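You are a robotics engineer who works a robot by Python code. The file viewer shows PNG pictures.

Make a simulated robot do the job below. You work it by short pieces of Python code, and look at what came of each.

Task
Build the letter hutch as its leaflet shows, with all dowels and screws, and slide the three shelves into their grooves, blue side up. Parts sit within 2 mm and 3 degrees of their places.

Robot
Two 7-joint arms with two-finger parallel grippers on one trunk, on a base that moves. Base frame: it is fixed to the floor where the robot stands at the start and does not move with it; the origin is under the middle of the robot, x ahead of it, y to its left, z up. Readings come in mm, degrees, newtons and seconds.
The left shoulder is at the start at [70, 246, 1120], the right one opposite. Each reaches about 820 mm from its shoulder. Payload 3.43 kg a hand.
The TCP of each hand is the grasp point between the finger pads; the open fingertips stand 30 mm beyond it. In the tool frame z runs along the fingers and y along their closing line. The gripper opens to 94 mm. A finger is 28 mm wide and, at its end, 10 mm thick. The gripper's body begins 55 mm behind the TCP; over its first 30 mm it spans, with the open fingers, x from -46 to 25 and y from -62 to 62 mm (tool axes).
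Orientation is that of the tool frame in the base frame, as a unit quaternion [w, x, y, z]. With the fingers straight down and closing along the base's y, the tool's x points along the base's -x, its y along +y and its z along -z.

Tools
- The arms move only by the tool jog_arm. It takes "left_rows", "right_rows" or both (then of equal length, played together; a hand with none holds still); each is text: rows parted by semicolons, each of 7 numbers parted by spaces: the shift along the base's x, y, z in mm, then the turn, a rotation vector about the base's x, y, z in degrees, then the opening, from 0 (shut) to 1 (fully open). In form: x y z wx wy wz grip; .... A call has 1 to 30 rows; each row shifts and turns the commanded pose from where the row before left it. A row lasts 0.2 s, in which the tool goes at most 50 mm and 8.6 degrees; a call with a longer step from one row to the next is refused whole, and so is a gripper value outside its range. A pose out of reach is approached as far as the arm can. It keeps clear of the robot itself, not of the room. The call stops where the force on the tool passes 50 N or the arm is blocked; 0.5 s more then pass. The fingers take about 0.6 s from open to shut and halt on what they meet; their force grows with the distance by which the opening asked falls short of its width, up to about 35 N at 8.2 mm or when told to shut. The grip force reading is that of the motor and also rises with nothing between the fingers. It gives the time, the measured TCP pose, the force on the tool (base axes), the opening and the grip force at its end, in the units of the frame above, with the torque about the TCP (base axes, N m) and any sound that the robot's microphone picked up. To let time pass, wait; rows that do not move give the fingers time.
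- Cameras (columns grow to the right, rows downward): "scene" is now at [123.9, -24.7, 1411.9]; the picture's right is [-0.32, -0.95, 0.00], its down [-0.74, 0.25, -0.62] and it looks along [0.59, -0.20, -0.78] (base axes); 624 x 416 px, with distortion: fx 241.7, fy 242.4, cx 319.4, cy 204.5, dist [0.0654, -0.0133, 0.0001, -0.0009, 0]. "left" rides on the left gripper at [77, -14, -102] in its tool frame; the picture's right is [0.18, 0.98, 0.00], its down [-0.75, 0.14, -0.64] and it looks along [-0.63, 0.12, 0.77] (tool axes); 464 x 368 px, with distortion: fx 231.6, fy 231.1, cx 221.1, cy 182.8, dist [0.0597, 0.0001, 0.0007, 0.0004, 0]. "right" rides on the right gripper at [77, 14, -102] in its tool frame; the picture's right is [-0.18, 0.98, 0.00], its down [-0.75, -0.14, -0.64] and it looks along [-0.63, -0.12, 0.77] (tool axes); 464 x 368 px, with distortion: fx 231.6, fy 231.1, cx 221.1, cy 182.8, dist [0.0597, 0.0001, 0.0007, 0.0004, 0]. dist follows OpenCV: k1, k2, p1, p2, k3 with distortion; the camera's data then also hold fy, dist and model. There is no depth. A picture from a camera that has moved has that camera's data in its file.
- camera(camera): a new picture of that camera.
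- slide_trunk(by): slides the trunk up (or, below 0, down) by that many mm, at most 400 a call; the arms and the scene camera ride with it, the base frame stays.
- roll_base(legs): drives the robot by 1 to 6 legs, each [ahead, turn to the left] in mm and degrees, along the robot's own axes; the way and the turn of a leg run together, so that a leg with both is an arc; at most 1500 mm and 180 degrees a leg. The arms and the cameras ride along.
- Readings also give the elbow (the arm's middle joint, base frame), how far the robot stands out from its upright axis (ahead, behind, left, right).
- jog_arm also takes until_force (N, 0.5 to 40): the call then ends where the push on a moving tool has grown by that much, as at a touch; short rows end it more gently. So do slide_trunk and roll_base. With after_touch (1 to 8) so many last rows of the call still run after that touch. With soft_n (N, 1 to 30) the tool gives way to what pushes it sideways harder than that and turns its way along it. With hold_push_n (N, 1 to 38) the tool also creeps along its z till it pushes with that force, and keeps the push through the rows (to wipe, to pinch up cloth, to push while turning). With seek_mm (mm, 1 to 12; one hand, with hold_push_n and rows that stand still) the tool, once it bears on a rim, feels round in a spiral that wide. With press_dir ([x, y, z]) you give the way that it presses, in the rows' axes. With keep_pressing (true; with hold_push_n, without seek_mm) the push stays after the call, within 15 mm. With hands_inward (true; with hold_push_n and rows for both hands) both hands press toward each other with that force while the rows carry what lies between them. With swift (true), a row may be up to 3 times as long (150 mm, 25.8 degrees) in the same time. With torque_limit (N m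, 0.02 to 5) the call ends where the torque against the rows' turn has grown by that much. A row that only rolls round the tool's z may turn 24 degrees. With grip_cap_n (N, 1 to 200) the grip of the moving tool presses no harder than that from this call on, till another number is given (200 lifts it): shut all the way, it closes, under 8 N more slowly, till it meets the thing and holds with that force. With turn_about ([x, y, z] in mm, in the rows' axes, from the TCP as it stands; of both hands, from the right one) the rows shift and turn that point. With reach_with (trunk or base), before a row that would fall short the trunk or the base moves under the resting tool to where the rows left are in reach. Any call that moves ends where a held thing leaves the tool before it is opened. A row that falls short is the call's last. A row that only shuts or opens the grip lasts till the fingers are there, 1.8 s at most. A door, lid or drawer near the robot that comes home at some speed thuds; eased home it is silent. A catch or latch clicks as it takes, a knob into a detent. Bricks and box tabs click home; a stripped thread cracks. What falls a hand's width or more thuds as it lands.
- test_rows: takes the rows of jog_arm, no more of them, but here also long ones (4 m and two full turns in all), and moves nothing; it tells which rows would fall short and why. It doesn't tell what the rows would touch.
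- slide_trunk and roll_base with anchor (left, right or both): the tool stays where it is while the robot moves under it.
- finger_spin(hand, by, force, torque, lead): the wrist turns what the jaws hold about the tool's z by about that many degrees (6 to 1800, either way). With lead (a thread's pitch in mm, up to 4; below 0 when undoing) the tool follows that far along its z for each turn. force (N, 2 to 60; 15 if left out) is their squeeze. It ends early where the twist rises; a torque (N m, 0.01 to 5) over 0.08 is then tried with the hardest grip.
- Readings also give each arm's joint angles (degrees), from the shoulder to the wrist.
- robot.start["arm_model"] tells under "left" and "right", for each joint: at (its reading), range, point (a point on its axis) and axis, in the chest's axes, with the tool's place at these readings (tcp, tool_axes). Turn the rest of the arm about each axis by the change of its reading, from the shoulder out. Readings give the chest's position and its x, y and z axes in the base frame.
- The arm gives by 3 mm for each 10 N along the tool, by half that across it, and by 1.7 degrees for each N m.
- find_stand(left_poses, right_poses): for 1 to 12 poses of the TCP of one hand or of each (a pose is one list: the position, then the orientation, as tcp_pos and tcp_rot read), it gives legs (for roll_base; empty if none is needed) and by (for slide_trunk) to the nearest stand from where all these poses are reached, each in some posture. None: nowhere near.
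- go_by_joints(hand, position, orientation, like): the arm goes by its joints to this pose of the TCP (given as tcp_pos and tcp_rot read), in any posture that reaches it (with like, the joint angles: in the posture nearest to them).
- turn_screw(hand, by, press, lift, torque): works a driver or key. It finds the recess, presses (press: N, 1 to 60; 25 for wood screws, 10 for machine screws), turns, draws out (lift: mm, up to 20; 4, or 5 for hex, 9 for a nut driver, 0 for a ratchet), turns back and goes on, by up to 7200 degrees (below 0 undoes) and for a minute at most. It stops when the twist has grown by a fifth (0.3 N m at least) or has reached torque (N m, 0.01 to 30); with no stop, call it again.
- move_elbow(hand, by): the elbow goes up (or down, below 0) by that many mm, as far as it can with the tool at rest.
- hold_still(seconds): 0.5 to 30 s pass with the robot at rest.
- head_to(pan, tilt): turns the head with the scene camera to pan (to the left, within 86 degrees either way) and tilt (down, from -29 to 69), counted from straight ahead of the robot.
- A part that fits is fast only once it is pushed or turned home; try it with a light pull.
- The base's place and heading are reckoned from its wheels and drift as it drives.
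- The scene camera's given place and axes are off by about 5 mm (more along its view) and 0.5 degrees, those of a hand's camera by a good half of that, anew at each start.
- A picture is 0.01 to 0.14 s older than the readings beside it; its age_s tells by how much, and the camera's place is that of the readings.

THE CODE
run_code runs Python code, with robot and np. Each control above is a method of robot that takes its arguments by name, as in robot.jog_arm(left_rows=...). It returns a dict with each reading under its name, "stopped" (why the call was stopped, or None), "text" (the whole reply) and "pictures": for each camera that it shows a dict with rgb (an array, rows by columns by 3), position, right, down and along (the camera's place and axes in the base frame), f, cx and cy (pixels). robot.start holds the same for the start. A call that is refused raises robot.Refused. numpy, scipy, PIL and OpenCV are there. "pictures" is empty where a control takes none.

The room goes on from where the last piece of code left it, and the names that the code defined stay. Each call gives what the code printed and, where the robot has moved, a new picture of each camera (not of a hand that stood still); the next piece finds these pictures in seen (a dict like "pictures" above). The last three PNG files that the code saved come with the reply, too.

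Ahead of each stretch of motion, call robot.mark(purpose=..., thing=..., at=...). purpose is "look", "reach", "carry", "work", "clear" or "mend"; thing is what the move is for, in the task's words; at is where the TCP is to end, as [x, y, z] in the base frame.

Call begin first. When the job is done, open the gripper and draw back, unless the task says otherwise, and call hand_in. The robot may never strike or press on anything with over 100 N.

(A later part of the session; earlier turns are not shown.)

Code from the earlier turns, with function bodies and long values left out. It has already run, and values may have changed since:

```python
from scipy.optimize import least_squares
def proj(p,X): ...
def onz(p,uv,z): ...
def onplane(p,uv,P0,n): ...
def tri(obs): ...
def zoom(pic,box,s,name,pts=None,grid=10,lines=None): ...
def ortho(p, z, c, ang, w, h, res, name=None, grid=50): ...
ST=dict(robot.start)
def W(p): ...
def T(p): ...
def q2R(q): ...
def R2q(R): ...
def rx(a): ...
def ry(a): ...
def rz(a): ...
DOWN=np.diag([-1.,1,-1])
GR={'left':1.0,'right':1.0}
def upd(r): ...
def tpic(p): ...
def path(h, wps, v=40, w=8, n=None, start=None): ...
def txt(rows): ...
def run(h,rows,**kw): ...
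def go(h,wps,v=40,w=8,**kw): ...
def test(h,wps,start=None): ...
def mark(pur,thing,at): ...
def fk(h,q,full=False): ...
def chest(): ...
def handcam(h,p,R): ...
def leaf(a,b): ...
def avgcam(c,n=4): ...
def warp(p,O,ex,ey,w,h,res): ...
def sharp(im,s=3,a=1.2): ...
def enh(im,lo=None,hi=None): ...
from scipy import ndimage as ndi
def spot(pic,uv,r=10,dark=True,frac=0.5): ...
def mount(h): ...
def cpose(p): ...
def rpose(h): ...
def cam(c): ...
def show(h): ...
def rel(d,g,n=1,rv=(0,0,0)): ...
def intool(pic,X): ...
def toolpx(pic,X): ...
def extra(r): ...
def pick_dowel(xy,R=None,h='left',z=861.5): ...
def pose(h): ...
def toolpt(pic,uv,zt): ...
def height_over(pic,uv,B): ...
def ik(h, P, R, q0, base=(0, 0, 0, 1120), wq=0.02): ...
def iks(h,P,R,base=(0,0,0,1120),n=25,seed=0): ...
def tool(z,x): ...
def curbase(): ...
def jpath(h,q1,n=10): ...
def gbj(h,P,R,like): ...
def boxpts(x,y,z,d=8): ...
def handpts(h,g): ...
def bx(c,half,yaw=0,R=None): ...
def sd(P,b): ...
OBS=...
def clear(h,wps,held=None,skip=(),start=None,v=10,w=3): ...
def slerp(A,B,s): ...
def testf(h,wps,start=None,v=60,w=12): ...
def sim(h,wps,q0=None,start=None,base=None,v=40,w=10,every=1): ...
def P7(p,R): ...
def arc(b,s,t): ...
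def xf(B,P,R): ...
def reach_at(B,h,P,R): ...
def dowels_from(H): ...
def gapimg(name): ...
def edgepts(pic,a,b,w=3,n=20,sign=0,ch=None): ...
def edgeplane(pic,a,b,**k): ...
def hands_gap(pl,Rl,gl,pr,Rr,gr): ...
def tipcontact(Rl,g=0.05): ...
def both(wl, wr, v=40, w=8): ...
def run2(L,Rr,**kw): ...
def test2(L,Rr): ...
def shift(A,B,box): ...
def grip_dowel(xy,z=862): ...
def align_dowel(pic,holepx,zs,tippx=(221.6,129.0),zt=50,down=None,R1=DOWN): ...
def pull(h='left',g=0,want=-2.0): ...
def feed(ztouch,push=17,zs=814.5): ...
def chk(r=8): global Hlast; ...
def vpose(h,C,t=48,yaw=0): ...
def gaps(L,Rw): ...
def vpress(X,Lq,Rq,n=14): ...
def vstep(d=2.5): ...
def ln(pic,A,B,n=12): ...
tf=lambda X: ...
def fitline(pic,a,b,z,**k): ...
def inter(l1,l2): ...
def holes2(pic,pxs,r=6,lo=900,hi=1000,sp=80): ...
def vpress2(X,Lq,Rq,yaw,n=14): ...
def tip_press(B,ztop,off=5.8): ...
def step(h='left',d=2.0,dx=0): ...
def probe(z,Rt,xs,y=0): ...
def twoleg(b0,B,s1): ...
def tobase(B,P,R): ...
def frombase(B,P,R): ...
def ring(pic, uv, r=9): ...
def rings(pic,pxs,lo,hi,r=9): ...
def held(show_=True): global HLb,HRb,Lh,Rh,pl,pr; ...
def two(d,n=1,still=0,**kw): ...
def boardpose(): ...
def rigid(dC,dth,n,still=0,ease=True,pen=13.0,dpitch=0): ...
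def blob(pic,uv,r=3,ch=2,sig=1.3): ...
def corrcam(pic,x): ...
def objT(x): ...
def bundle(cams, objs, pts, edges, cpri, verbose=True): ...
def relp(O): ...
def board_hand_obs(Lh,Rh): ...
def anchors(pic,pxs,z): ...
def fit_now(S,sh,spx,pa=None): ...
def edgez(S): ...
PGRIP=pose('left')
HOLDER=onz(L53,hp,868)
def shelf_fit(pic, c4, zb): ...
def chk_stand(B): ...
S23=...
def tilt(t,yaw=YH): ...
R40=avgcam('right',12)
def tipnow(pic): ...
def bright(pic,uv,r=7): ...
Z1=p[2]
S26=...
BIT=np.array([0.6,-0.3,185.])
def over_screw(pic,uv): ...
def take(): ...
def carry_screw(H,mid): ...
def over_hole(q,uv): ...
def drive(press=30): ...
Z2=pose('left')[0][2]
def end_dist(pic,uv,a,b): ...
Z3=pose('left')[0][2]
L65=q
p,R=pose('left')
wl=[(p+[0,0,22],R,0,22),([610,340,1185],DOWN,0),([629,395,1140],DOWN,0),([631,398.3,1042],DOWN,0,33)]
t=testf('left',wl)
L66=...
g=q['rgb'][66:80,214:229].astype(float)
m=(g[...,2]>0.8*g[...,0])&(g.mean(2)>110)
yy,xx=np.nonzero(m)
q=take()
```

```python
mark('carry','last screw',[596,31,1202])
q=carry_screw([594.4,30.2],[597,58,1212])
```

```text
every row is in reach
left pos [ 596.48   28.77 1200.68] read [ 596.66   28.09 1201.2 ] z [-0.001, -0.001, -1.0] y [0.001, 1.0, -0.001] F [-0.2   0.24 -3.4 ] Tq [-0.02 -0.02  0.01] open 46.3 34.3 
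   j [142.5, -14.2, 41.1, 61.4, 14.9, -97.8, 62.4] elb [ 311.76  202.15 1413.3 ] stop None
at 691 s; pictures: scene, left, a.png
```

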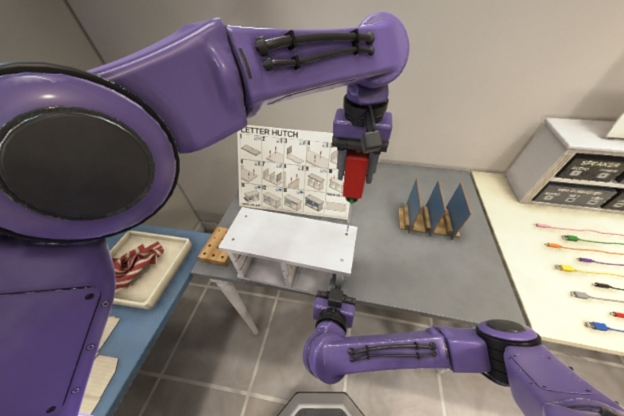

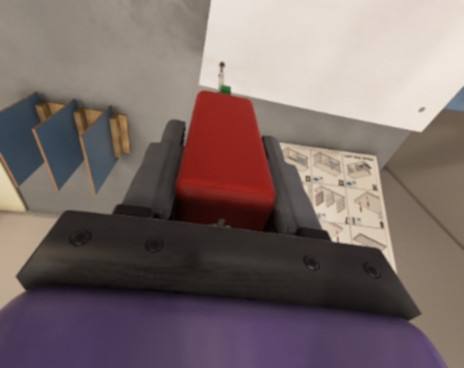

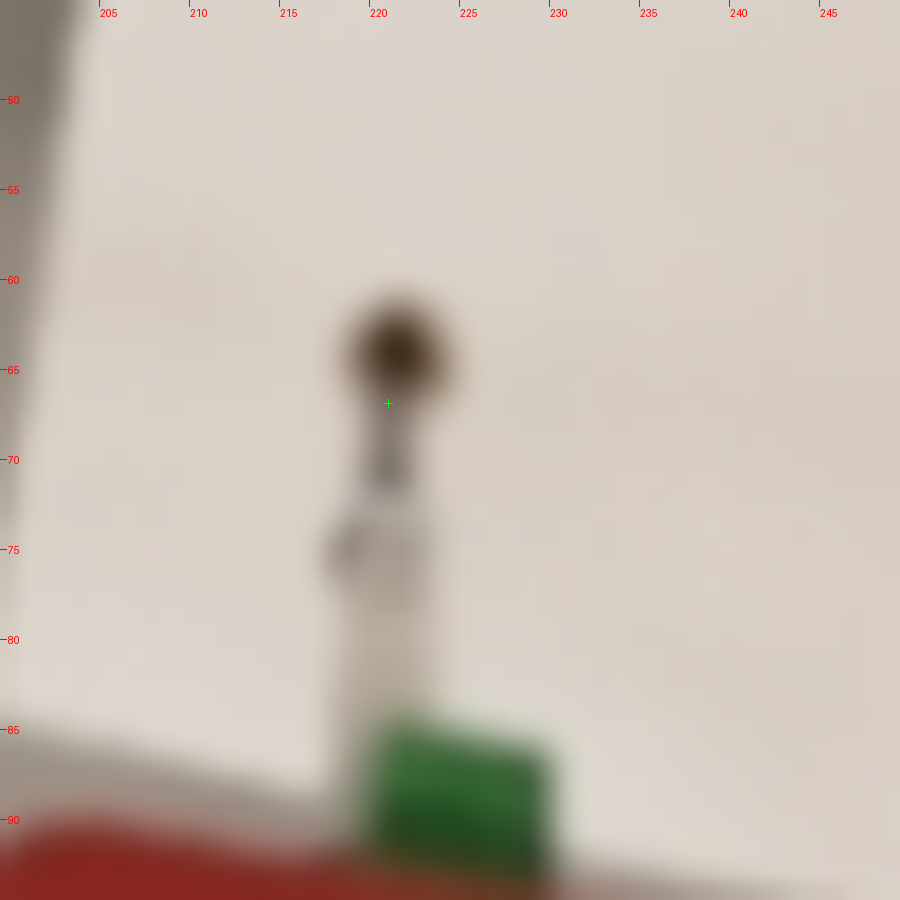

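```python
mark('work','last screw into the right rear hole',[597,30,1155])
L67=q; q=over_hole(q,(221.6,64.4))
```

```text
hole [595.52  29.82 970.5 ] offset [  0.73   0.83 -15.65]
left pos [ 597.29   29.98 1188.44] read [ 597.42   30.31 1188.5 ] z [0.001, -0.002, -1.0] y [-0.001, 1.0, -0.002] F [ 0.24  0.2  -2.5 ] Tq [ 0.01 -0.02  0.01] open 46.3 35.2 
   j [142.2, -14.0, 40.6, 63.3, 13.7, -95.1, 61.3] elb [ 309.93  203.59 1412.  ] stop None
at 692 s; pictures: scene, left, a.png
```

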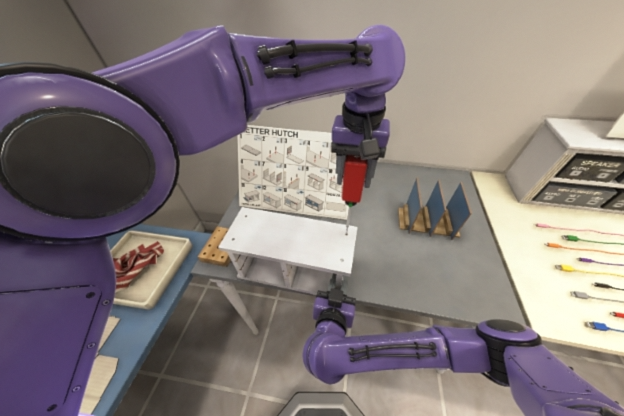

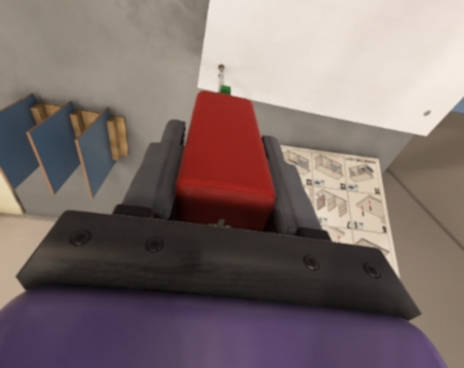

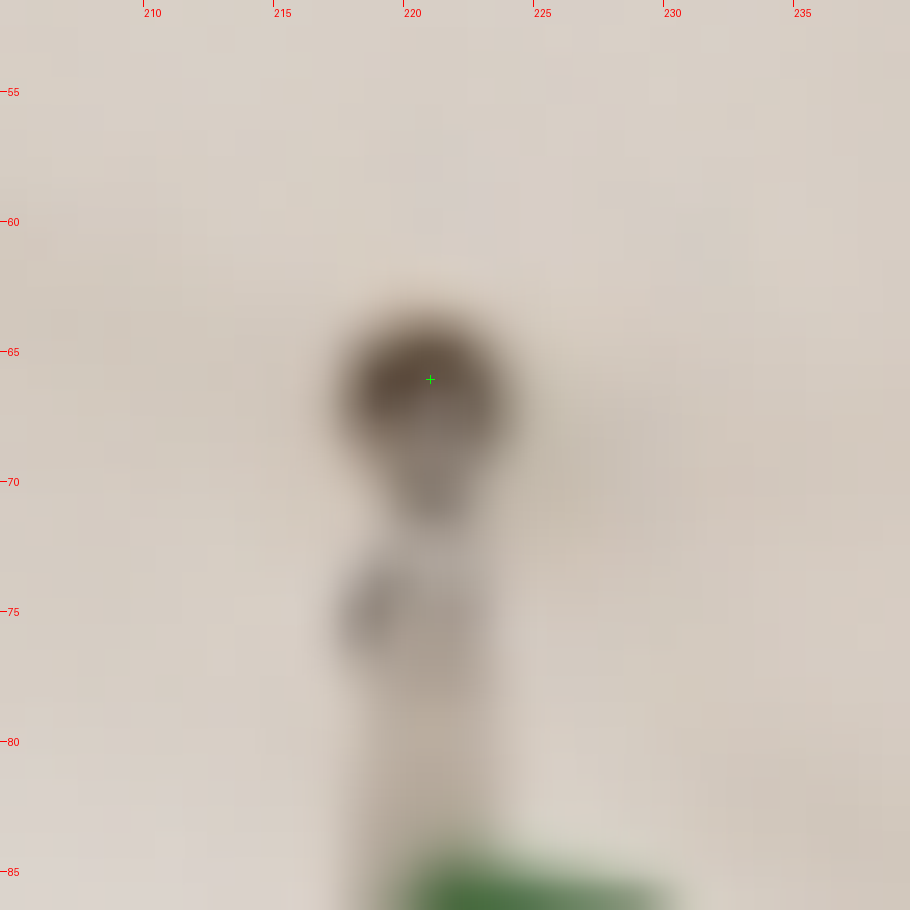

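```python
q=drive(28); Z4=pose('left')[0][2]; print(Z1,Z2,Z3,Z4); L68=q
```

```text
30.200000000000045 the driver has come to a stand: the screw is home, or wants a harder push , tilt: [0.0, 48.0]
turned: 0.0
stopped: the driver has come to a stand: the screw is home, or wants a harder push
left pos [ 593.7    28.34 1155.9 ] read [ 593.98   28.67 1156.4 ] z [0.01, 0.001, -1.0] y [-0.031, 1.0, 0.001] F [ 1.   -0.37 -2.3 ] Tq [ 0.06 -0.14  0.04] open 46.3 34.4 
   j [141.6, -14.2, 40.0, 67.9, 10.1, -87.9, 61.3] elb [ 314.82  203.11 1409.  ] stop the driver has come to a stand: the screw is home, or wants a harder push
right F [-1.06  0.24  0.5 ] [497.59  32.84 874.25]
1154.8001265288171 1154.3823000892107 1155.2339809896553 1155.9014802043355
at 722 s; pictures: scene, left, a.png
```

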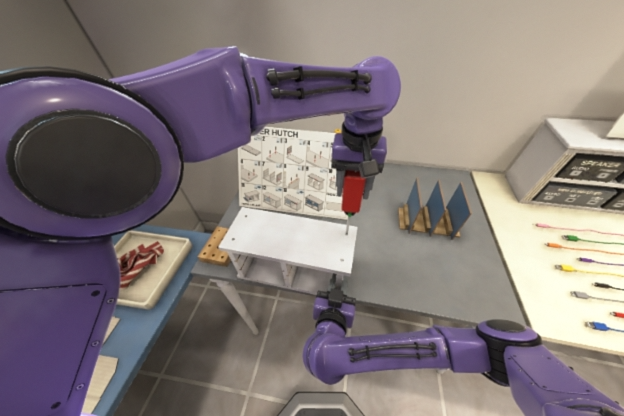

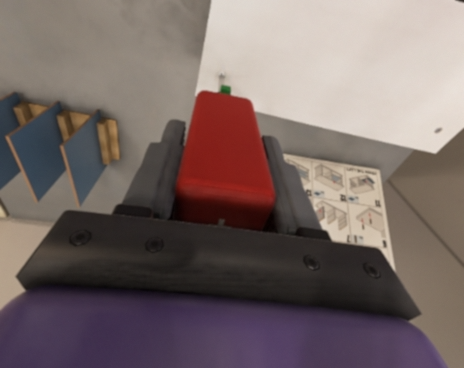

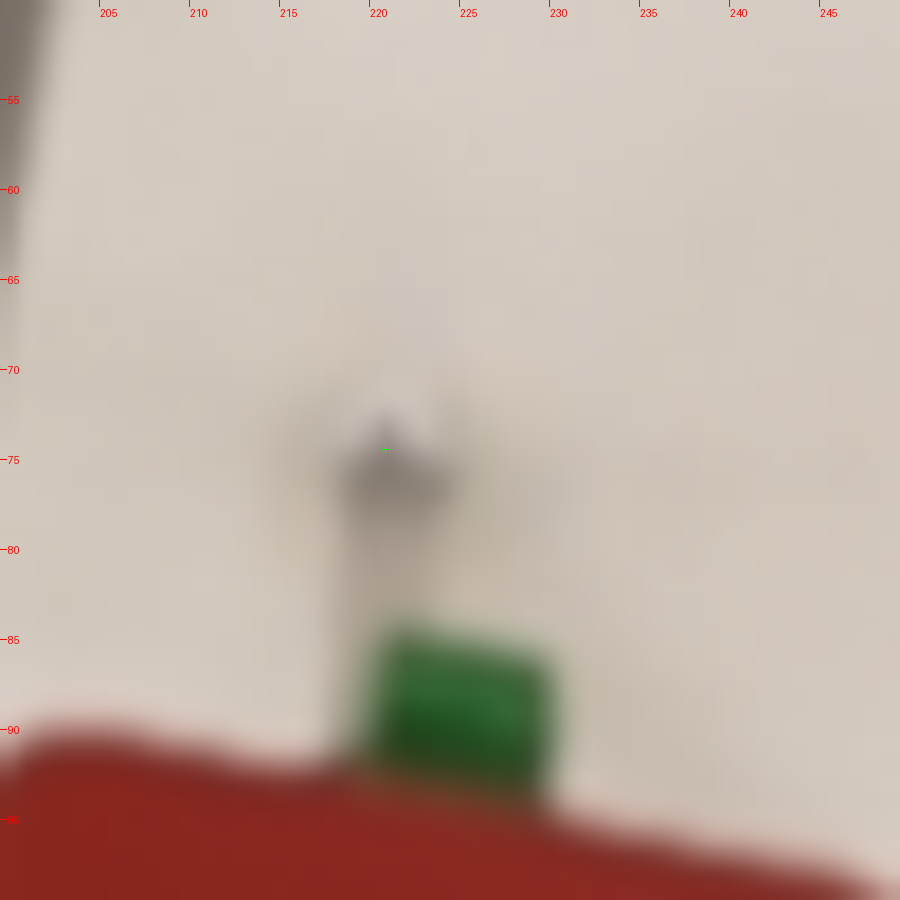

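```python
R41=avgcam('right',12); L68=avgcam('left',12)
zoom(R41,(10,85,165,195),7,'a.png'); zoom(L68,(0,85,130,215),8,'b.png'); zoom(R40,(25,80,170,185),7,'c.png')
```

```text
at 722 s; pictures: a.png, b.png, c.png
```

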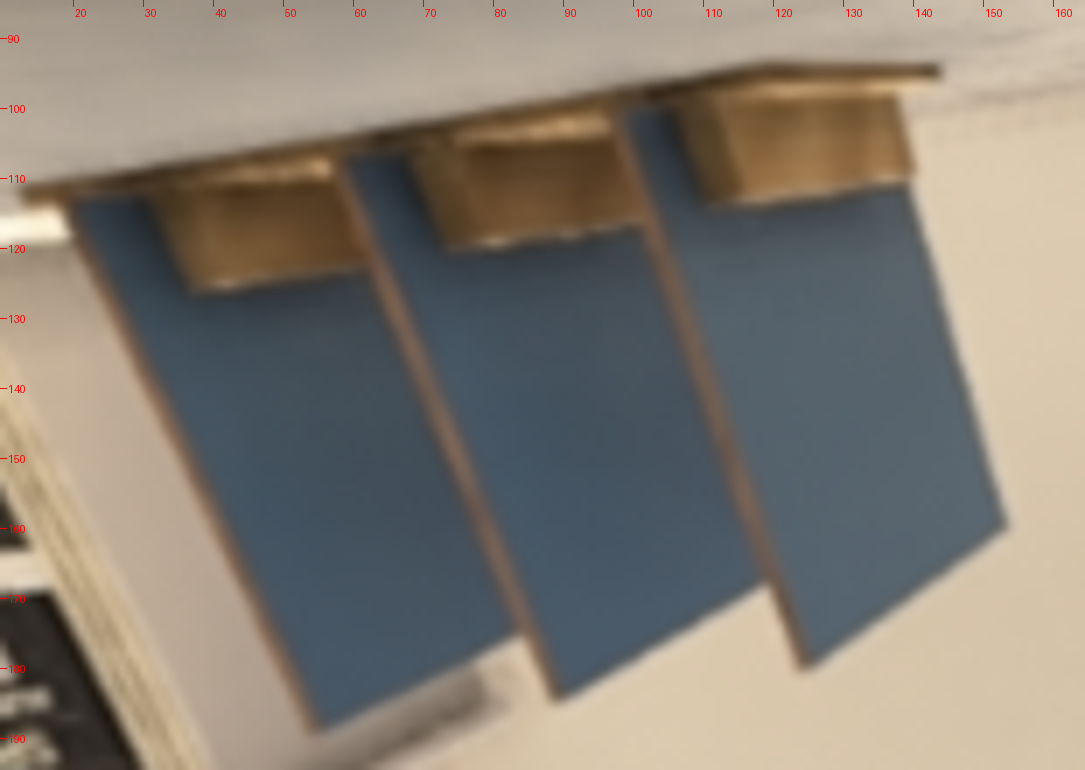

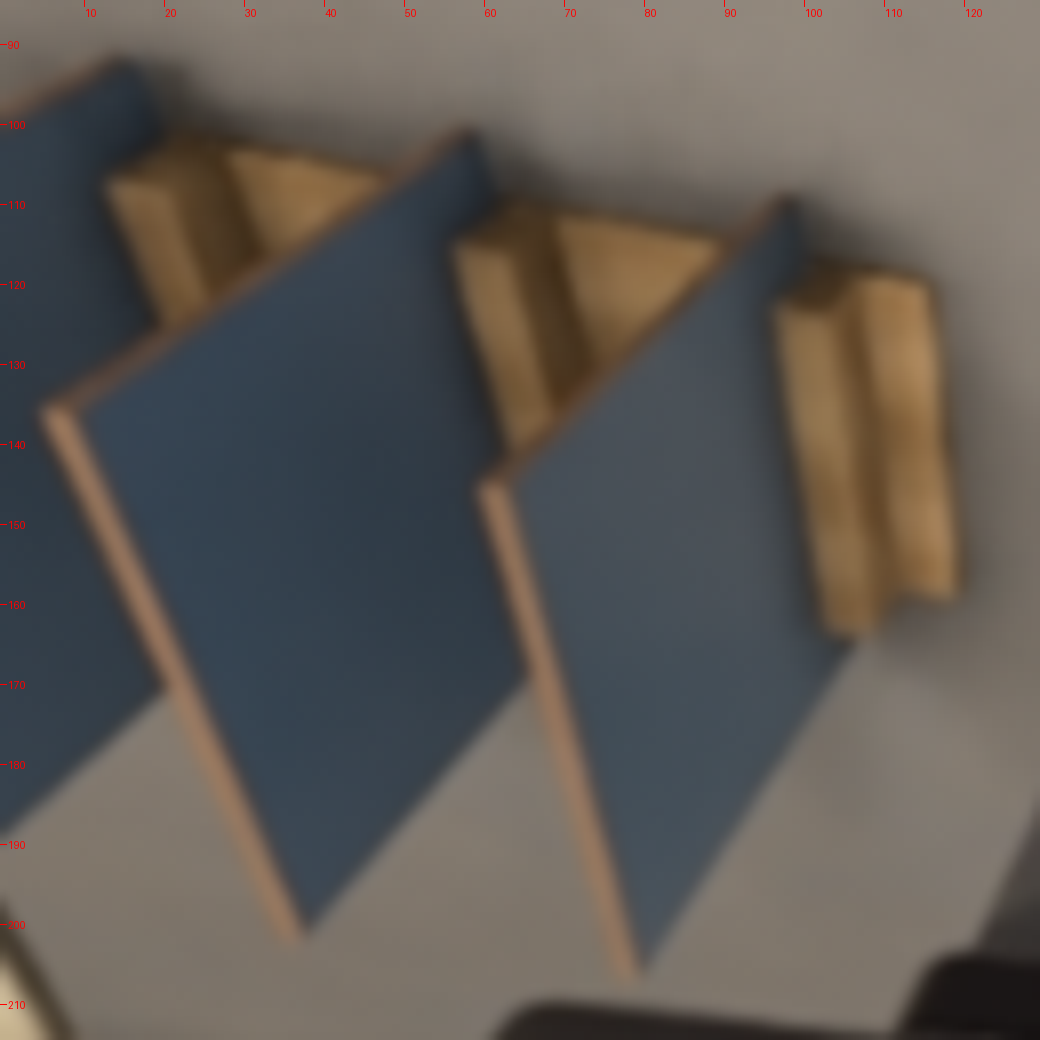

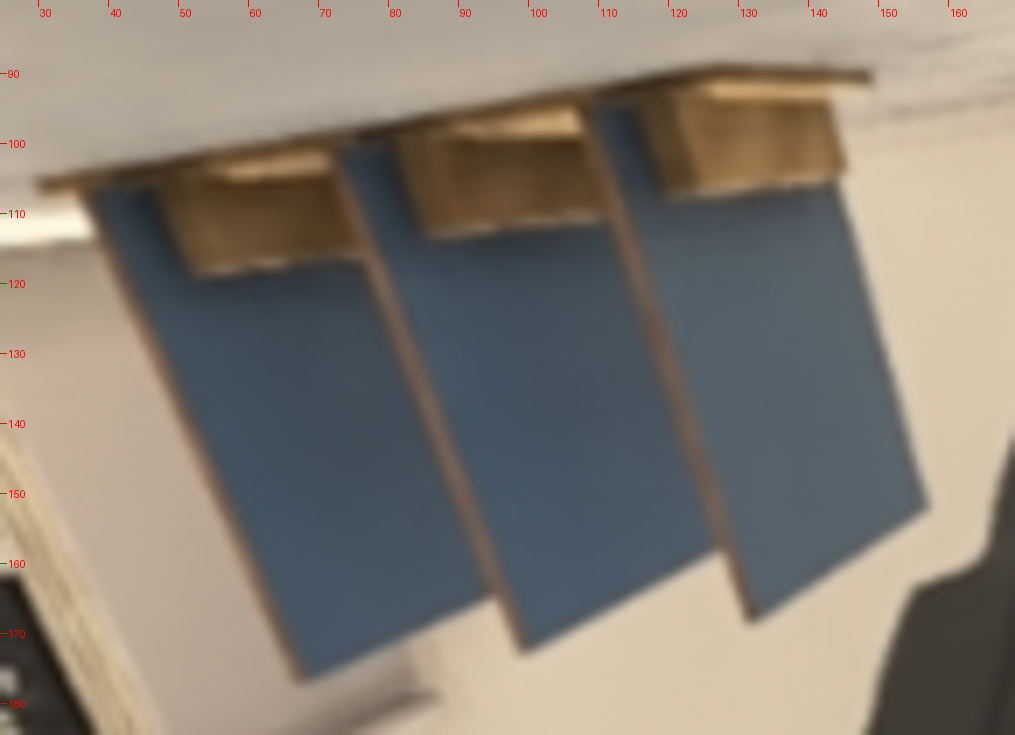

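```python
def blueness(pic):
    g=pic['rgb'].astype(float); return (g[...,2]-g[...,0])
def edge_on(img,P,w=2.5):
    # P: polyline of pixels; returns refined points along local normals (max |gradient|)
    out=[]; s=np.arange(-w,w+.01,.1); co=ndi.spline_filter(img,3)
    for i,c in enumerate(P):
        t=P[min(i+1,len(P)-1)]-P[max(i-1,0)]; t=t/np.linalg.norm(t); nn=np.array([-t[1],t[0]])
        if not(4<c[0]<img.shape[1]-5 and 4<c[1]<img.shape[0]-5): continue
        pr=np.mean([ndi.map_coordinates(co,[c[1]+t[1]*k+nn[1]*s,c[0]+t[0]*k+nn[0]*s],order=3,prefilter=False) for k in (-.7,0,.7)],0)
        d=np.abs(ndi.gaussian_filter1d(pr,4,order=1,mode='nearest')); j=d.argmax()
        if 3<j<len(s)-4: out.append(c+nn*s[j])
    return np.array(out)
def shelf_pts(x,k,ab,back=0):
    Wd,Ht,zb=x[:3]; u,v,yw,ln=x[3+4*k:7+4*k]
    return np.array([u,v,zb])+np.array([[a*Wd,-back,b*Ht] for a,b in ab])@(rz(yw)@rx(ln)).T
corn={'R41':(R41,[(0,(0,1),(125.3,180.3)),(0,(1,1),(153.5,160)),(0,(0,0),(99,99.5)),(1,(0,1),(90,184.7)),(1,(0,0),(58.8,106.5)),(2,(0,1),(55,189.3)),(2,(0,0),(20,113))]),
      'R40':(R40,[(0,(0,1),(132.5,168.7)),(0,(1,1),(157.3,152)),(0,(0,0),(109.3,94.3)),(1,(0,1),(100,173)),(1,(0,0),(73,100.3)),(2,(0,1),(68.3,177.2)),(2,(0,0),(37.7,106.5))]),
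      'L68':(L68,[(0,(0,1),(62.7,144.8)),(0,(1,1),(79.3,207)),(0,(0,0),(98.7,109.3)),(1,(0,1),(8.5,135.3)),(1,(1,1),(37.8,201.3)),(1,(0,0),(59,101)),(2,(0,0),(16,92.3))])}
def f(x):
    o=[]
    for i,(nm,(pic,cs)) in enumerate(corn.items()):
        q=corrcam(pic,x[15+6*i:21+6*i])
        for k,ab,uv in cs: o.append((proj(q,shelf_pts(x,k,[ab])[0])-uv)/.4)
        o.append(x[15+6*i:21+6*i]/np.array([1.5,1.5,1.5,.3,.3,.3]))
    o.append(x[[5,6,9,10,13,14]]/1.0); return np.concatenate(o)
x0=np.r_[139,140,805,749,-188,0,0,749,-258,0,0,749,-328,0,0,np.zeros(18)]
s=least_squares(f,x0); xs_=s.x; print(xs_[:15].round(1)); print(np.sqrt(np.diag(np.linalg.inv(s.jac.T@s.jac)))[:3].round(2), np.abs(s.fun).max())
```

```text
[ 137.9  136.1  806.3  753.6 -178.1    0.3    0.6  753.2 -246.9    0.6    0.5  755.  -316.6   -0.     0.5]
[1.5  0.92 1.98] 1.6959465760871584
at 722 s; pictures: none, as the robot has not moved
```

```python
b0=curbase(); B3=(458,-64,-9,b0[3]); legs3=twoleg(b0,B3,70); print(b0,legs3)
TL=frombase(b0,*tobase(B3,[1035,-62,1190],rz(-4)@DOWN)); print(TL[0])
mark('clear','screws and right side panel',TL[0])
p,R=pose('left'); pr_,Rr_=pose('right')
run2(rel([0,0,6],0,1)+rel([0,0,16],0,1),rel([0,0,0],.45,2))
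wl=[([598,45,1190],DOWN,0),([610,110,1190],slerp(DOWN,TL[1],.5),0),([620,170,1190],TL[1],0),(TL[0],TL[1],0)]
wr=[([440,33,888],tilt(72),.45),([445,-85,895],tilt(70,0),.45),([560,-160,945],tilt(52,-4),.45),([620,-210,1030],tilt(38,-4),.45)]
clear('right',wr[1:],start=(np.array(wr[0][0],float),wr[0][1]))
L,Rr=both(wl,wr,v=45,w=8.4); t=test2(L,Rr); print(t,len(L))
if 'every row' in t:
    run2(L,Rr); show('left'); show('right'); S27=avgcam('scene',10); L69=avgcam('left',10); R42=avgcam('right',8)
    zoom(S27,(212,195,372,305),7,'a.png'); print(proj(L69,np.array([[595,30,970.5],[515,33,970.5]])))
    for a in ((342.3,260.3),(347,233.5)): print(blob(S23,a),blob(S27,a))
```

```text
(np.float64(87.39228314893192), np.float64(3.661809118033469), np.float64(10.473260712440997), np.float64(1207.6)) [[70, np.float64(-25.7)], [np.float64(308.3), np.float64(6.3)]]
[ 630.72  197.9  1190.  ]
   clear ('hand', 'hutch') (np.float64(11.4), [443.0, -26.0, 892.0])
every row is in reach 12
left pos [ 629.51  197.65 1189.16] read [ 629.69  197.37 1190.2 ] z [0.008, 0.005, -1.0] y [-0.264, 0.964, 0.002] F [-1.02  0.14 -3.4 ] Tq [ 0.01  0.   -0.03] open 46.3 34.2 
   j [142.2, 1.1, 29.7, 68.5, 8.6, -93.4, 60.5] elb [ 306.71  286.76 1417.8 ] stop None
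right pos [ 621.53 -209.02 1029.07] read [ 621.39 -208.78 1029.7 ] z [0.612, -0.04, -0.79] y [0.068, 0.998, 0.003] F [-0.56  1.18  0.1 ] Tq [0.04 0.   0.  ] open 42.1 0.1 
   j [72.3, 79.9, 103.2, 133.0, 22.7, 89.7, -134.2] elb [ 328.25 -486.8  1187.6 ] stop None
[[  70.61  -66.7 ]
 [  74.54 -233.25]]
[341.09 260.38] [341.64 259.38]
[345.74 234.08] [346.26 233.16]
at 726 s; pictures: scene, right, left, a.png
```

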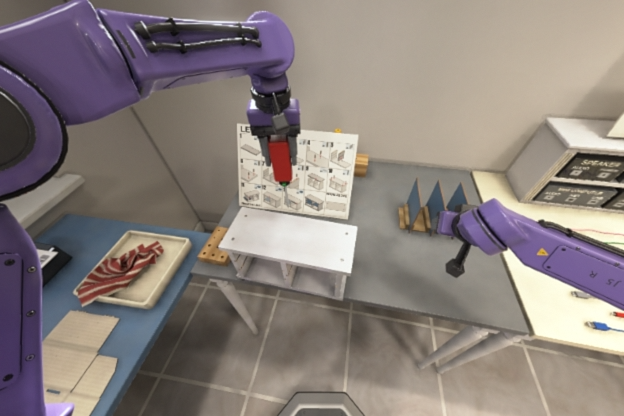

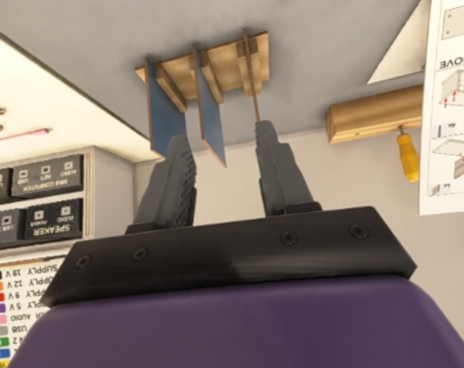

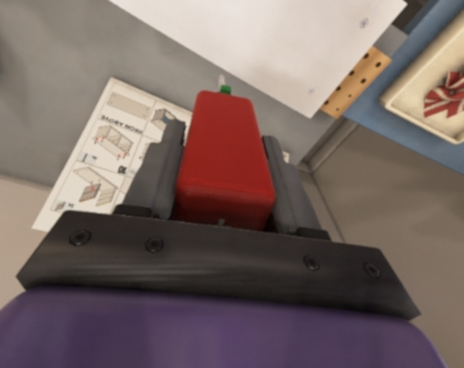

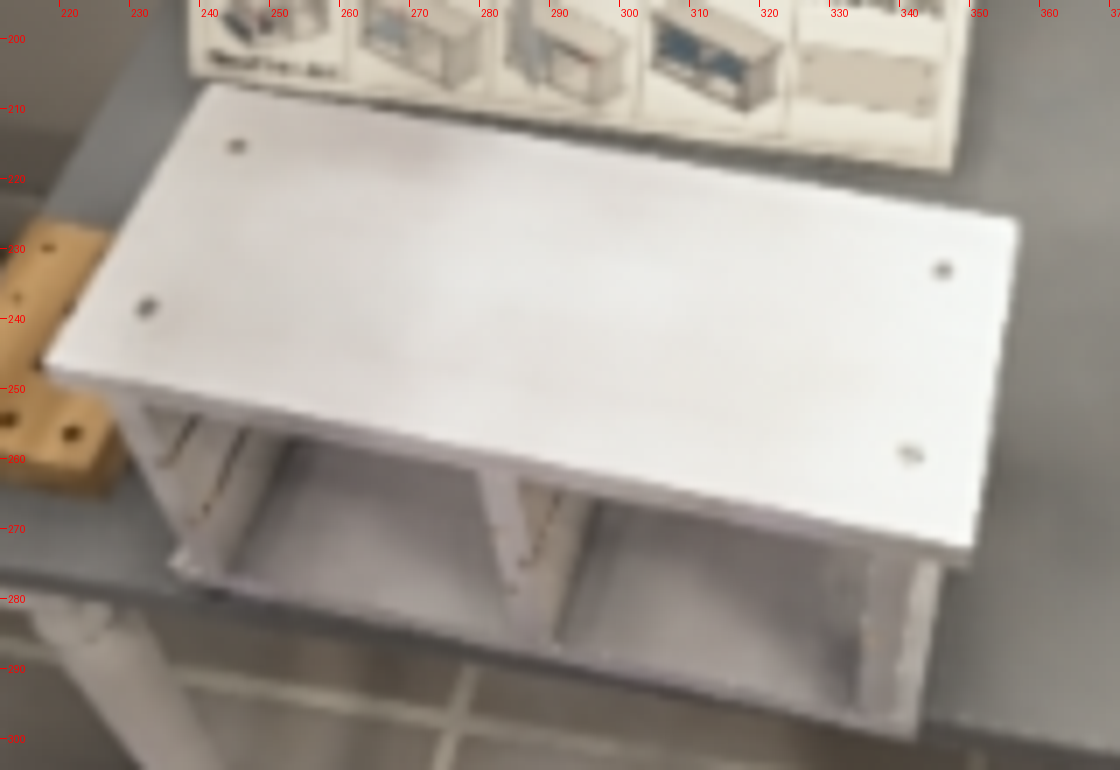

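```python
sh=shift(S23,S27,(335,262,360,280))[0]; sh2=shift(S23,S27,(345,218,364,230))[0]; print('board corners moved',sh,sh2)
for a in ((232.8,239),(245.5,216)): print(blob(S26,a),blob(S27,a))
mark('carry','electric screwdriver back to its holder',[1035,-62,1190])
b=b0
for s_,t_ in legs3:
    for f_ in (.5,1):
        bb=arc(b,s_*f_,t_*f_); print(np.round(bb[:3]),frombase(bb,*tobase(b0,*pose('left')))[0].round(),frombase(bb,*tobase(b0,*pose('right')))[0].round())
    b=bb
r=upd(robot.roll_base(legs=[[float(a),float(b)] for a,b in legs3])); print(r['stopped'],extra(r),curbase()); show('left')
L70=avgcam('left',8); S28=avgcam('scene',8); zoom(L70,(220,40,400,180),6,'a.png',pts=[proj(L70,HOLDER)])
```

```text
board corners moved [ 0.53 -0.64] [ 0.41 -0.69]
[232.88 239.38] [232.52 238.47]
[245.68 216.39] [245.43 215.41]
[122.   6.  -2.] [ 694.   75. 1189.] [ 596. -320. 1029.]
[157.   1. -15.] [ 729.  -60. 1189.] [ 546. -422. 1029.]
[307. -36. -12.] [ 882.  -64. 1189.] [ 718. -437. 1029.]
[458. -64.  -9.] [1034.  -61. 1189.] [ 891. -442. 1029.]
None [] (np.float64(457.1617507539073), np.float64(-63.05603577471645), np.float64(-8.83371189167994), np.float64(1206.4))
left pos [1033.33  -58.91 1187.58] read [1033.66  -58.88 1188.6 ] z [0.003, 0.002, -1.0] y [0.069, 0.998, 0.002] F [ 1.03 -0.46 -3.4 ] Tq [ 0.02  0.01 -0.02] open 46.3 34.4 
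   j [142.1, 1.1, 29.7, 68.3, 8.8, -93.6, 60.5] elb [ 758.45  131.22 1418.  ] stop None
at 730 s; pictures: scene, right, left, a.png
```

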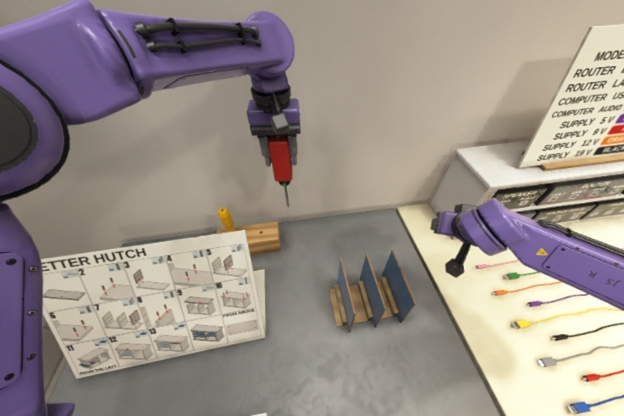

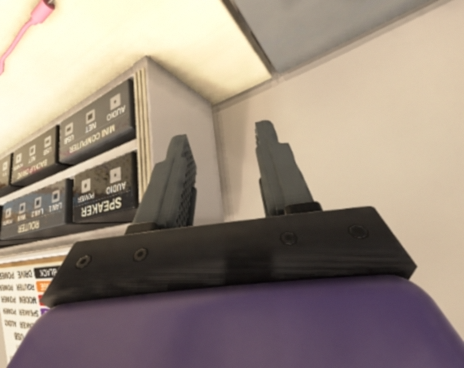

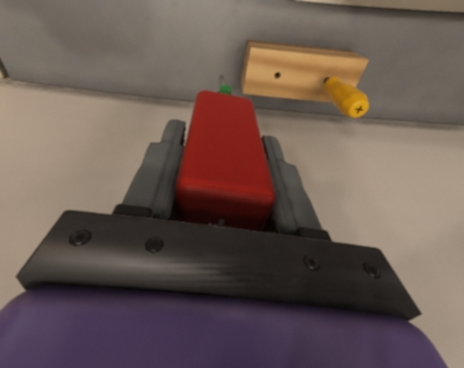

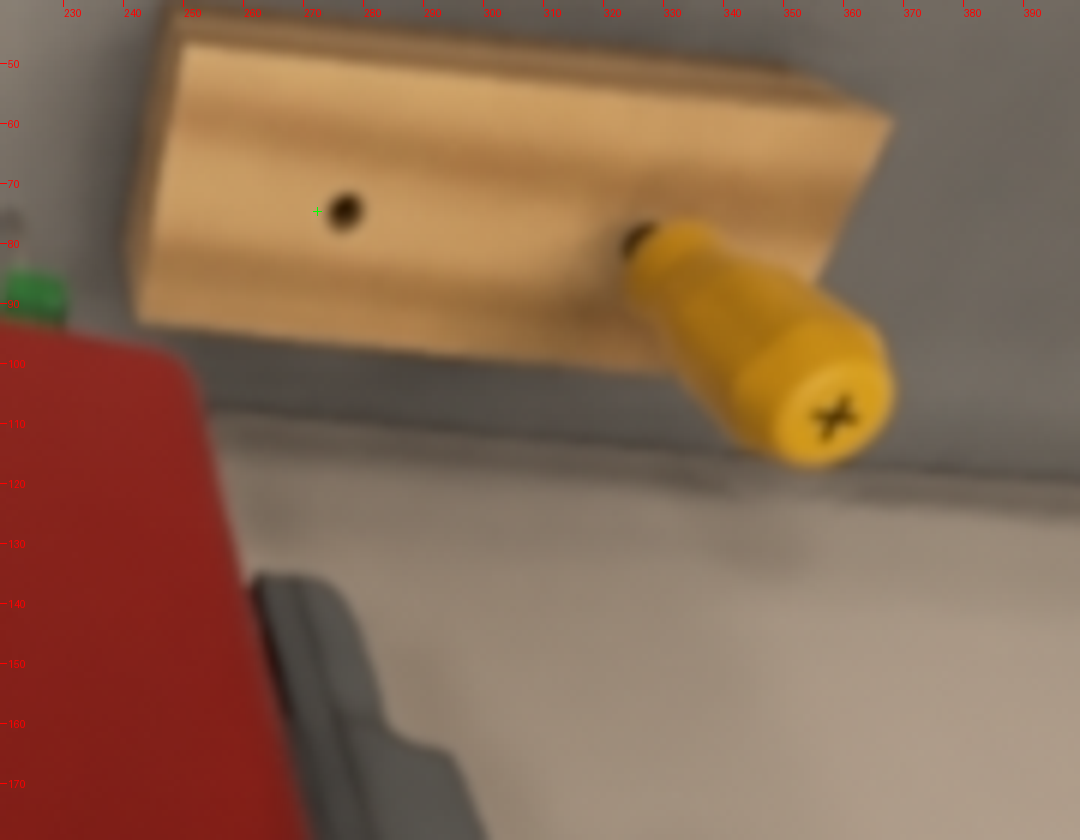

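```python
import inspect
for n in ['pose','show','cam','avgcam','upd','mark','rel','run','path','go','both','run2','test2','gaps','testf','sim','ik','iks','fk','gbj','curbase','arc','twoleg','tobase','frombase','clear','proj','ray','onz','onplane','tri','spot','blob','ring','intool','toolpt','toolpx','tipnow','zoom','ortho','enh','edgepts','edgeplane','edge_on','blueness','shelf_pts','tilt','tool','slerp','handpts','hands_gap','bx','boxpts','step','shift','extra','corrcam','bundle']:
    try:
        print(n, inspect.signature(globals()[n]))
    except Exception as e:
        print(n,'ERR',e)
show()
print(onz(L70,spot(L70,(277,74.7),6),868))
print(HOLDER, PGRIP)
print({k:v for k,v in OBS.items()})
zoom(L70,(180,20,380,200),4,'a.png')
```

```text
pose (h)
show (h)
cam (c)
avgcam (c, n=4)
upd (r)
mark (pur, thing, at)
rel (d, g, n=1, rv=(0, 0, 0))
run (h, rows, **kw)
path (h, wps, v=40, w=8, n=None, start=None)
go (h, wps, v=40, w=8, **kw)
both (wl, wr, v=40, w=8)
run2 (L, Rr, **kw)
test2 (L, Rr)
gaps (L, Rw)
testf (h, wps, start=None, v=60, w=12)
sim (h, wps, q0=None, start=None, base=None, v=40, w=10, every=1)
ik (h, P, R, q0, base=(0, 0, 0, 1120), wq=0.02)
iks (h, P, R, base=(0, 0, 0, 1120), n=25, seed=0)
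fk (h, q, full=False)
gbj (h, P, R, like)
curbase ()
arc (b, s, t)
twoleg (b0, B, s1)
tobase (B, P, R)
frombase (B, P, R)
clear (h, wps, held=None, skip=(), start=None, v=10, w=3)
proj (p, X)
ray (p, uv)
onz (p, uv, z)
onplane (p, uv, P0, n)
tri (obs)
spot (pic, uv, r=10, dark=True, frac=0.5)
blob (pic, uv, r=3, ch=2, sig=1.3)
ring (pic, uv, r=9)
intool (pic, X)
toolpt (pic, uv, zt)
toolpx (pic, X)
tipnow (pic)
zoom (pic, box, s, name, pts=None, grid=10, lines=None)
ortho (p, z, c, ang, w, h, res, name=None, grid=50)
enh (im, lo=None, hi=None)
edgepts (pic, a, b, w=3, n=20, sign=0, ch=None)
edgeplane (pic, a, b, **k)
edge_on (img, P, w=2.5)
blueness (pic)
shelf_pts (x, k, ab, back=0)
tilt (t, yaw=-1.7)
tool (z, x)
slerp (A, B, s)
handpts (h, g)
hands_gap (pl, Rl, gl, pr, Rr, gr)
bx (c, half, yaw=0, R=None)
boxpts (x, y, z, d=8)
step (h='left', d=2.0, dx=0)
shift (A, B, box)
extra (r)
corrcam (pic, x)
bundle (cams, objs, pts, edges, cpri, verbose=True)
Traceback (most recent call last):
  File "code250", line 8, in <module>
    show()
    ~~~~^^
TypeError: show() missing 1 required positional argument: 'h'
at 730 s; pictures: none, as the robot has not moved
```

```python
show('left'); show('right')
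print(onz(L70,spot(L70,(277,74.7),6),868))
print(HOLDER, PGRIP)
print({k:v for k,v in OBS.items()})
print(ST.keys() if isinstance(ST,dict) else ST, GR)
print(curbase())
zoom(L70,(180,20,380,200),4,'a.png')
from PIL import Image
Image.fromarray(L70['rgb']).resize((928,736)).save('b.png')
```

```text
left pos [1033.33  -58.91 1187.58] read [1033.66  -58.88 1188.6 ] z [0.003, 0.002, -1.0] y [0.069, 0.998, 0.002] F [ 1.03 -0.46 -3.4 ] Tq [ 0.02  0.01 -0.02] open 46.3 34.4 
   j [142.1, 1.1, 29.7, 68.3, 8.8, -93.6, 60.5] elb [ 758.45  131.22 1418.  ] stop None
right pos [ 890.15 -440.67 1027.34] read [ 889.37 -440.32 1028.3 ] z [0.562, -0.241, -0.791] y [0.396, 0.918, 0.002] F [0.69 0.16 0.8 ] Tq [ 0.02  0.02 -0.04] open 42.1 0.1 
   j [72.4, 79.8, 103.0, 133.0, 22.5, 89.8, -134.1] elb [ 521.12 -603.86 1188.5 ] stop None
[1059.31   39.65  868.  ]
[1060.1    31.98  868.  ] (array([1061.33,   29.33,  990.04]), array([[-1.  ,  0.01, -0.  ],
       [ 0.01,  1.  , -0.  ],
       [ 0.  , -0.  , -1.  ]]))
{'table': (array([820.,   0., 784.]), array([322., 475.,  15.]), array([[1., 0., 0.],
       [0., 1., 0.],
       [0., 0., 1.]])), 'leaf': (array([860. , 228.5, 929.9]), array([  4., 210., 150.]), array([[ 0.87,  0.  ,  0.5 ],
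       [ 0.  ,  1.  ,  0.  ],
       [-0.5 ,  0.  ,  0.87]])), 'block': (array([597., 424., 822.]), array([62., 46., 23.]), array([[1., 0., 0.],
       [0., 1., 0.],
       [0., 0., 1.]])), 'rack': (array([ 820., -262.,  880.]), array([72., 75., 80.]), array([[1., 0., 0.],
       [0., 1., 0.],
       [0., 0., 1.]])), 'cream': (array([ 820., -900.,  784.]), array([330., 420.,  15.]), array([[1., 0., 0.],
       [0., 1., 0.],
       [0., 0., 1.]])), 'blue': (array([200., 900., 784.]), array([430., 420.,  15.]), array([[1., 0., 0.],
       [0., 1., 0.],
       [0., 0., 1.]])), 'rackbase': (array([ 815., -255.,  812.]), array([ 52., 103.,  14.]), array([[1., 0., 0.],
       [0., 1., 0.],
       [0., 0., 1.]])), 'hutch': (array([562., 175., 885.]), array([ 70., 170.,  85.]), array([[ 1.  ,  0.03,  0.  ],
       [-0.03,  1.  , -0.  ],
       [-0.  ,  0.  ,  1.  ]]))}
dict_keys(['stopped', 'text', 't', 'left_tcp_pos', 'left_tcp_rot', 'left_force', 'left_wrist_torque', 'left_opening', 'left_grasp_force', 'left_joint angles', 'left_elbow', 'right_tcp_pos', 'right_tcp_rot', 'right_force', 'right_wrist_torque', 'right_opening', 'right_grasp_force', 'right_joint angles', 'right_elbow', 'trunk travel left (down, up)', 'robot x, y, heading', 'stands out', 'chest position', 'chest axes', 'head pan, tilt', 'pictures', 'arm_model', 'right hand out of reach, approached as far as the arm can', "right joints allow a turn about the tool's z of", "left joints allow a turn about the tool's z of", 'left_mean force', 'right_mean force', 'a touch in row 9; it went on from row 10', 'the left tool went since the first touch', 'stopped in row 3 (left hand)', 'stopped in row 8 (left hand)', 'stopped in row 7 (right hand)', 'stopped in row 5 (right hand)', 'the right tool went since the first touch',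 'stopped in row 6 (left hand)', 'stopped in row 4 (left hand)', 'stopped in row 5 (left hand)', 'stopped in row 9 (right hand)', 'stopped in row 8 (right hand)', 'stopped in row 7 (left hand)', 'turned']) {'left': np.float64(0.0), 'right': np.float64(0.45)}
(np.float64(457.1617507539073), np.float64(-63.05603577471645), np.float64(-8.83371189167994), np.float64(1206.4))
at 730 s; pictures: a.png, b.png
```

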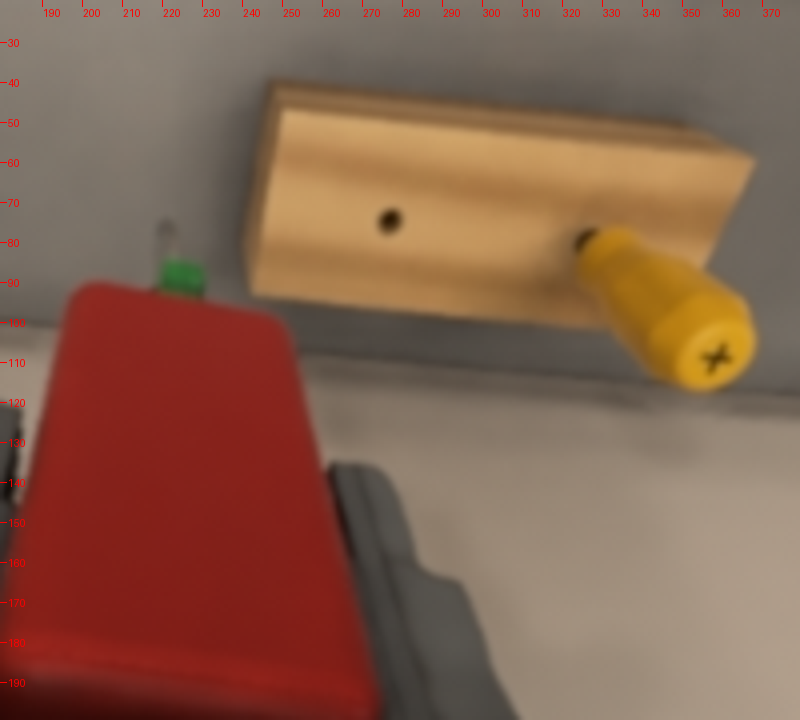

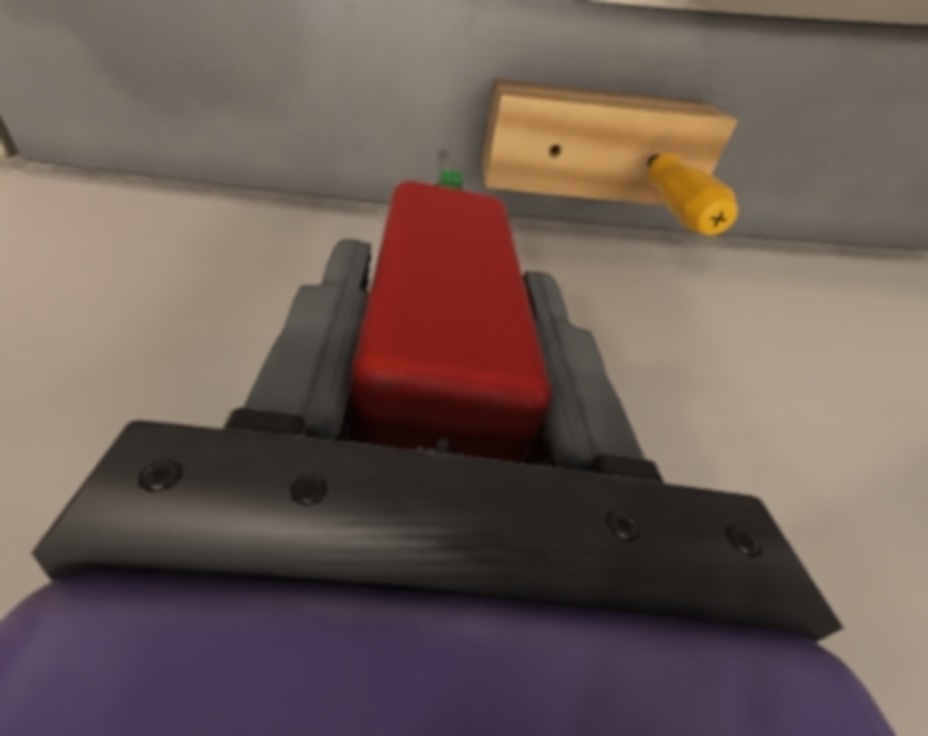

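```python
Rd=rz(-0.5)@DOWN
H=np.array([1059.3,39.6,868.])
P=H+[0,0,20]-Rd@np.array(BIT)
print(P)
mark('carry','electric driver back into its holder',P+[0,0,-83])
r=go('left',[((P[0]-5,P[1]-20,1130),Rd,0.0),(P,Rd,0.0)],v=30)
show('left')
L71=avgcam('left')
print(proj(L71,H), tipnow(L71) if False else '')
zoom(L71,(170,20,330,140),6,'a.png',pts=[proj(L71,H)])
```

```text
[1059.9    39.89 1073.  ]
left pos [1058.16   39.49 1074.74] read [1057.65   39.34 1075.4 ] z [0.005, 0.002, -1.0] y [0.006, 1.0, 0.002] F [-0.48  0.14 -3.8 ] Tq [-0.01  0.01  0.03] open 46.3 34.4 
   j [136.9, 11.1, 21.0, 80.5, -5.0, -73.2, 49.8] elb [ 779.3  179.6 1395. ] stop None
[220.82  69.65]
at 732 s; pictures: scene, left, a.png
```

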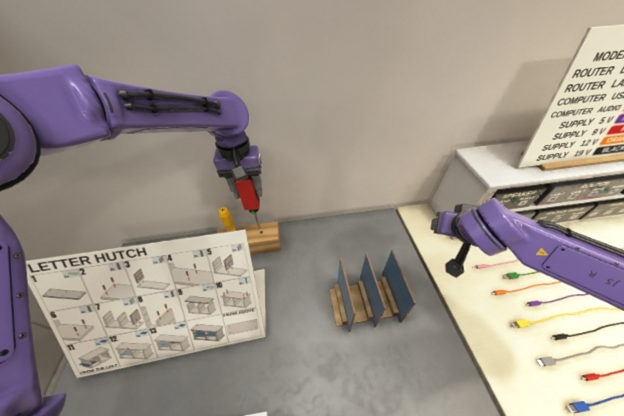

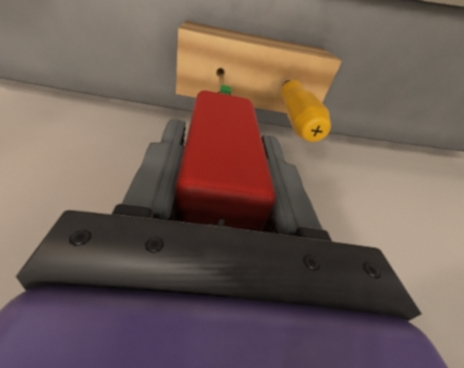

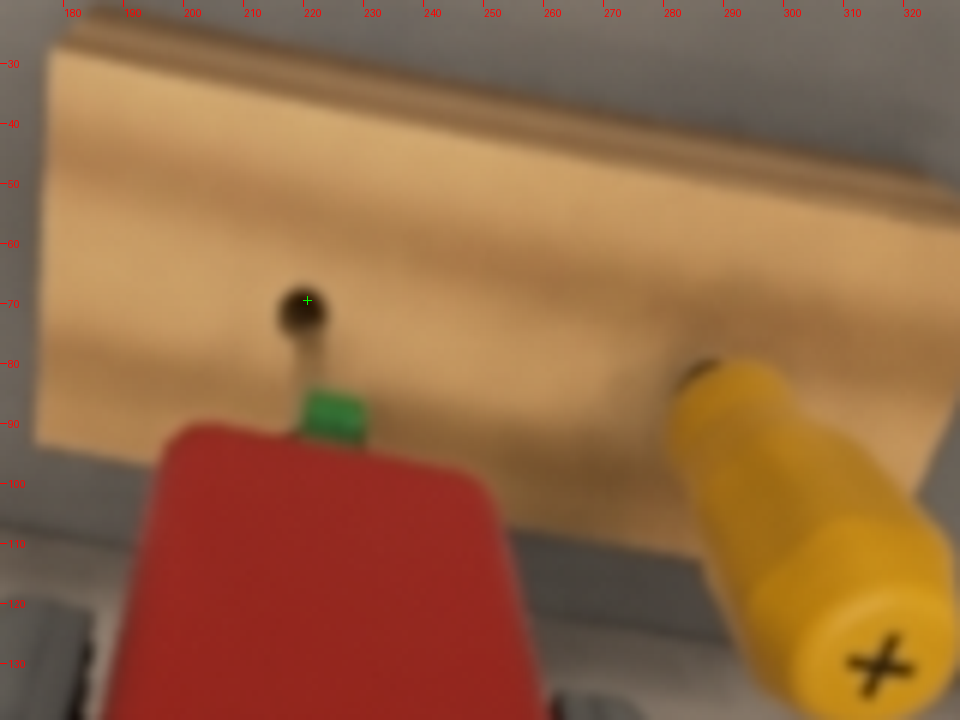

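```python
h71=spot(L71,(220,71.3),5)
print(h71, onz(L71,h71,868))
print(tri([(L70,spot(L70,(277,74.7),6)),(L71,h71)]))
Hh=onz(L71,h71,868)
print(intool(L71,Hh), toolpx(L71,np.array(BIT)))
p,R=pose('left')[:2]
print(p,R, p+R@np.array(BIT))
```

```text
[220.04  71.65] [1061.67   39.06  868.  ]
(array([1059.51,   38.81,  871.84]), [array([-0.11,  0.75]), array([ 0.1 , -1.04])])
[ -2.07  -0.93 206.08] [220.93  74.49]
[1058.16   39.49 1074.74] [[-1.    0.01  0.  ]
 [ 0.01  1.    0.  ]
 [-0.    0.   -1.  ]] [1058.4    39.51  889.74]
at 732 s; pictures: none, as the robot has not moved
```

```python
rows=rel((1.9,-0.6,-8),0.0,1)+rel((0,0,-22),0.0,4)
r=run('left',rows,until_force=5)
show('left')
L72=cam('left')
zoom(L72,(170,20,330,140),6,'a.png')
```

```text
left pos [1060.2    37.96 1042.87] read [1060.69   37.83 1042.9 ] z [0.006, 0.0, -1.0] y [0.008, 1.0, 0.001] F [-0.62  0.51 -3.1 ] Tq [ 0.01 -0.06 -0.04] open 46.3 34.2 
   j [133.7, 10.3, 20.3, 80.6, -6.7, -68.9, 48.5] elb [ 791.71  172.37 1382.7 ] stop None
at 734 s; pictures: scene, left, a.png
```

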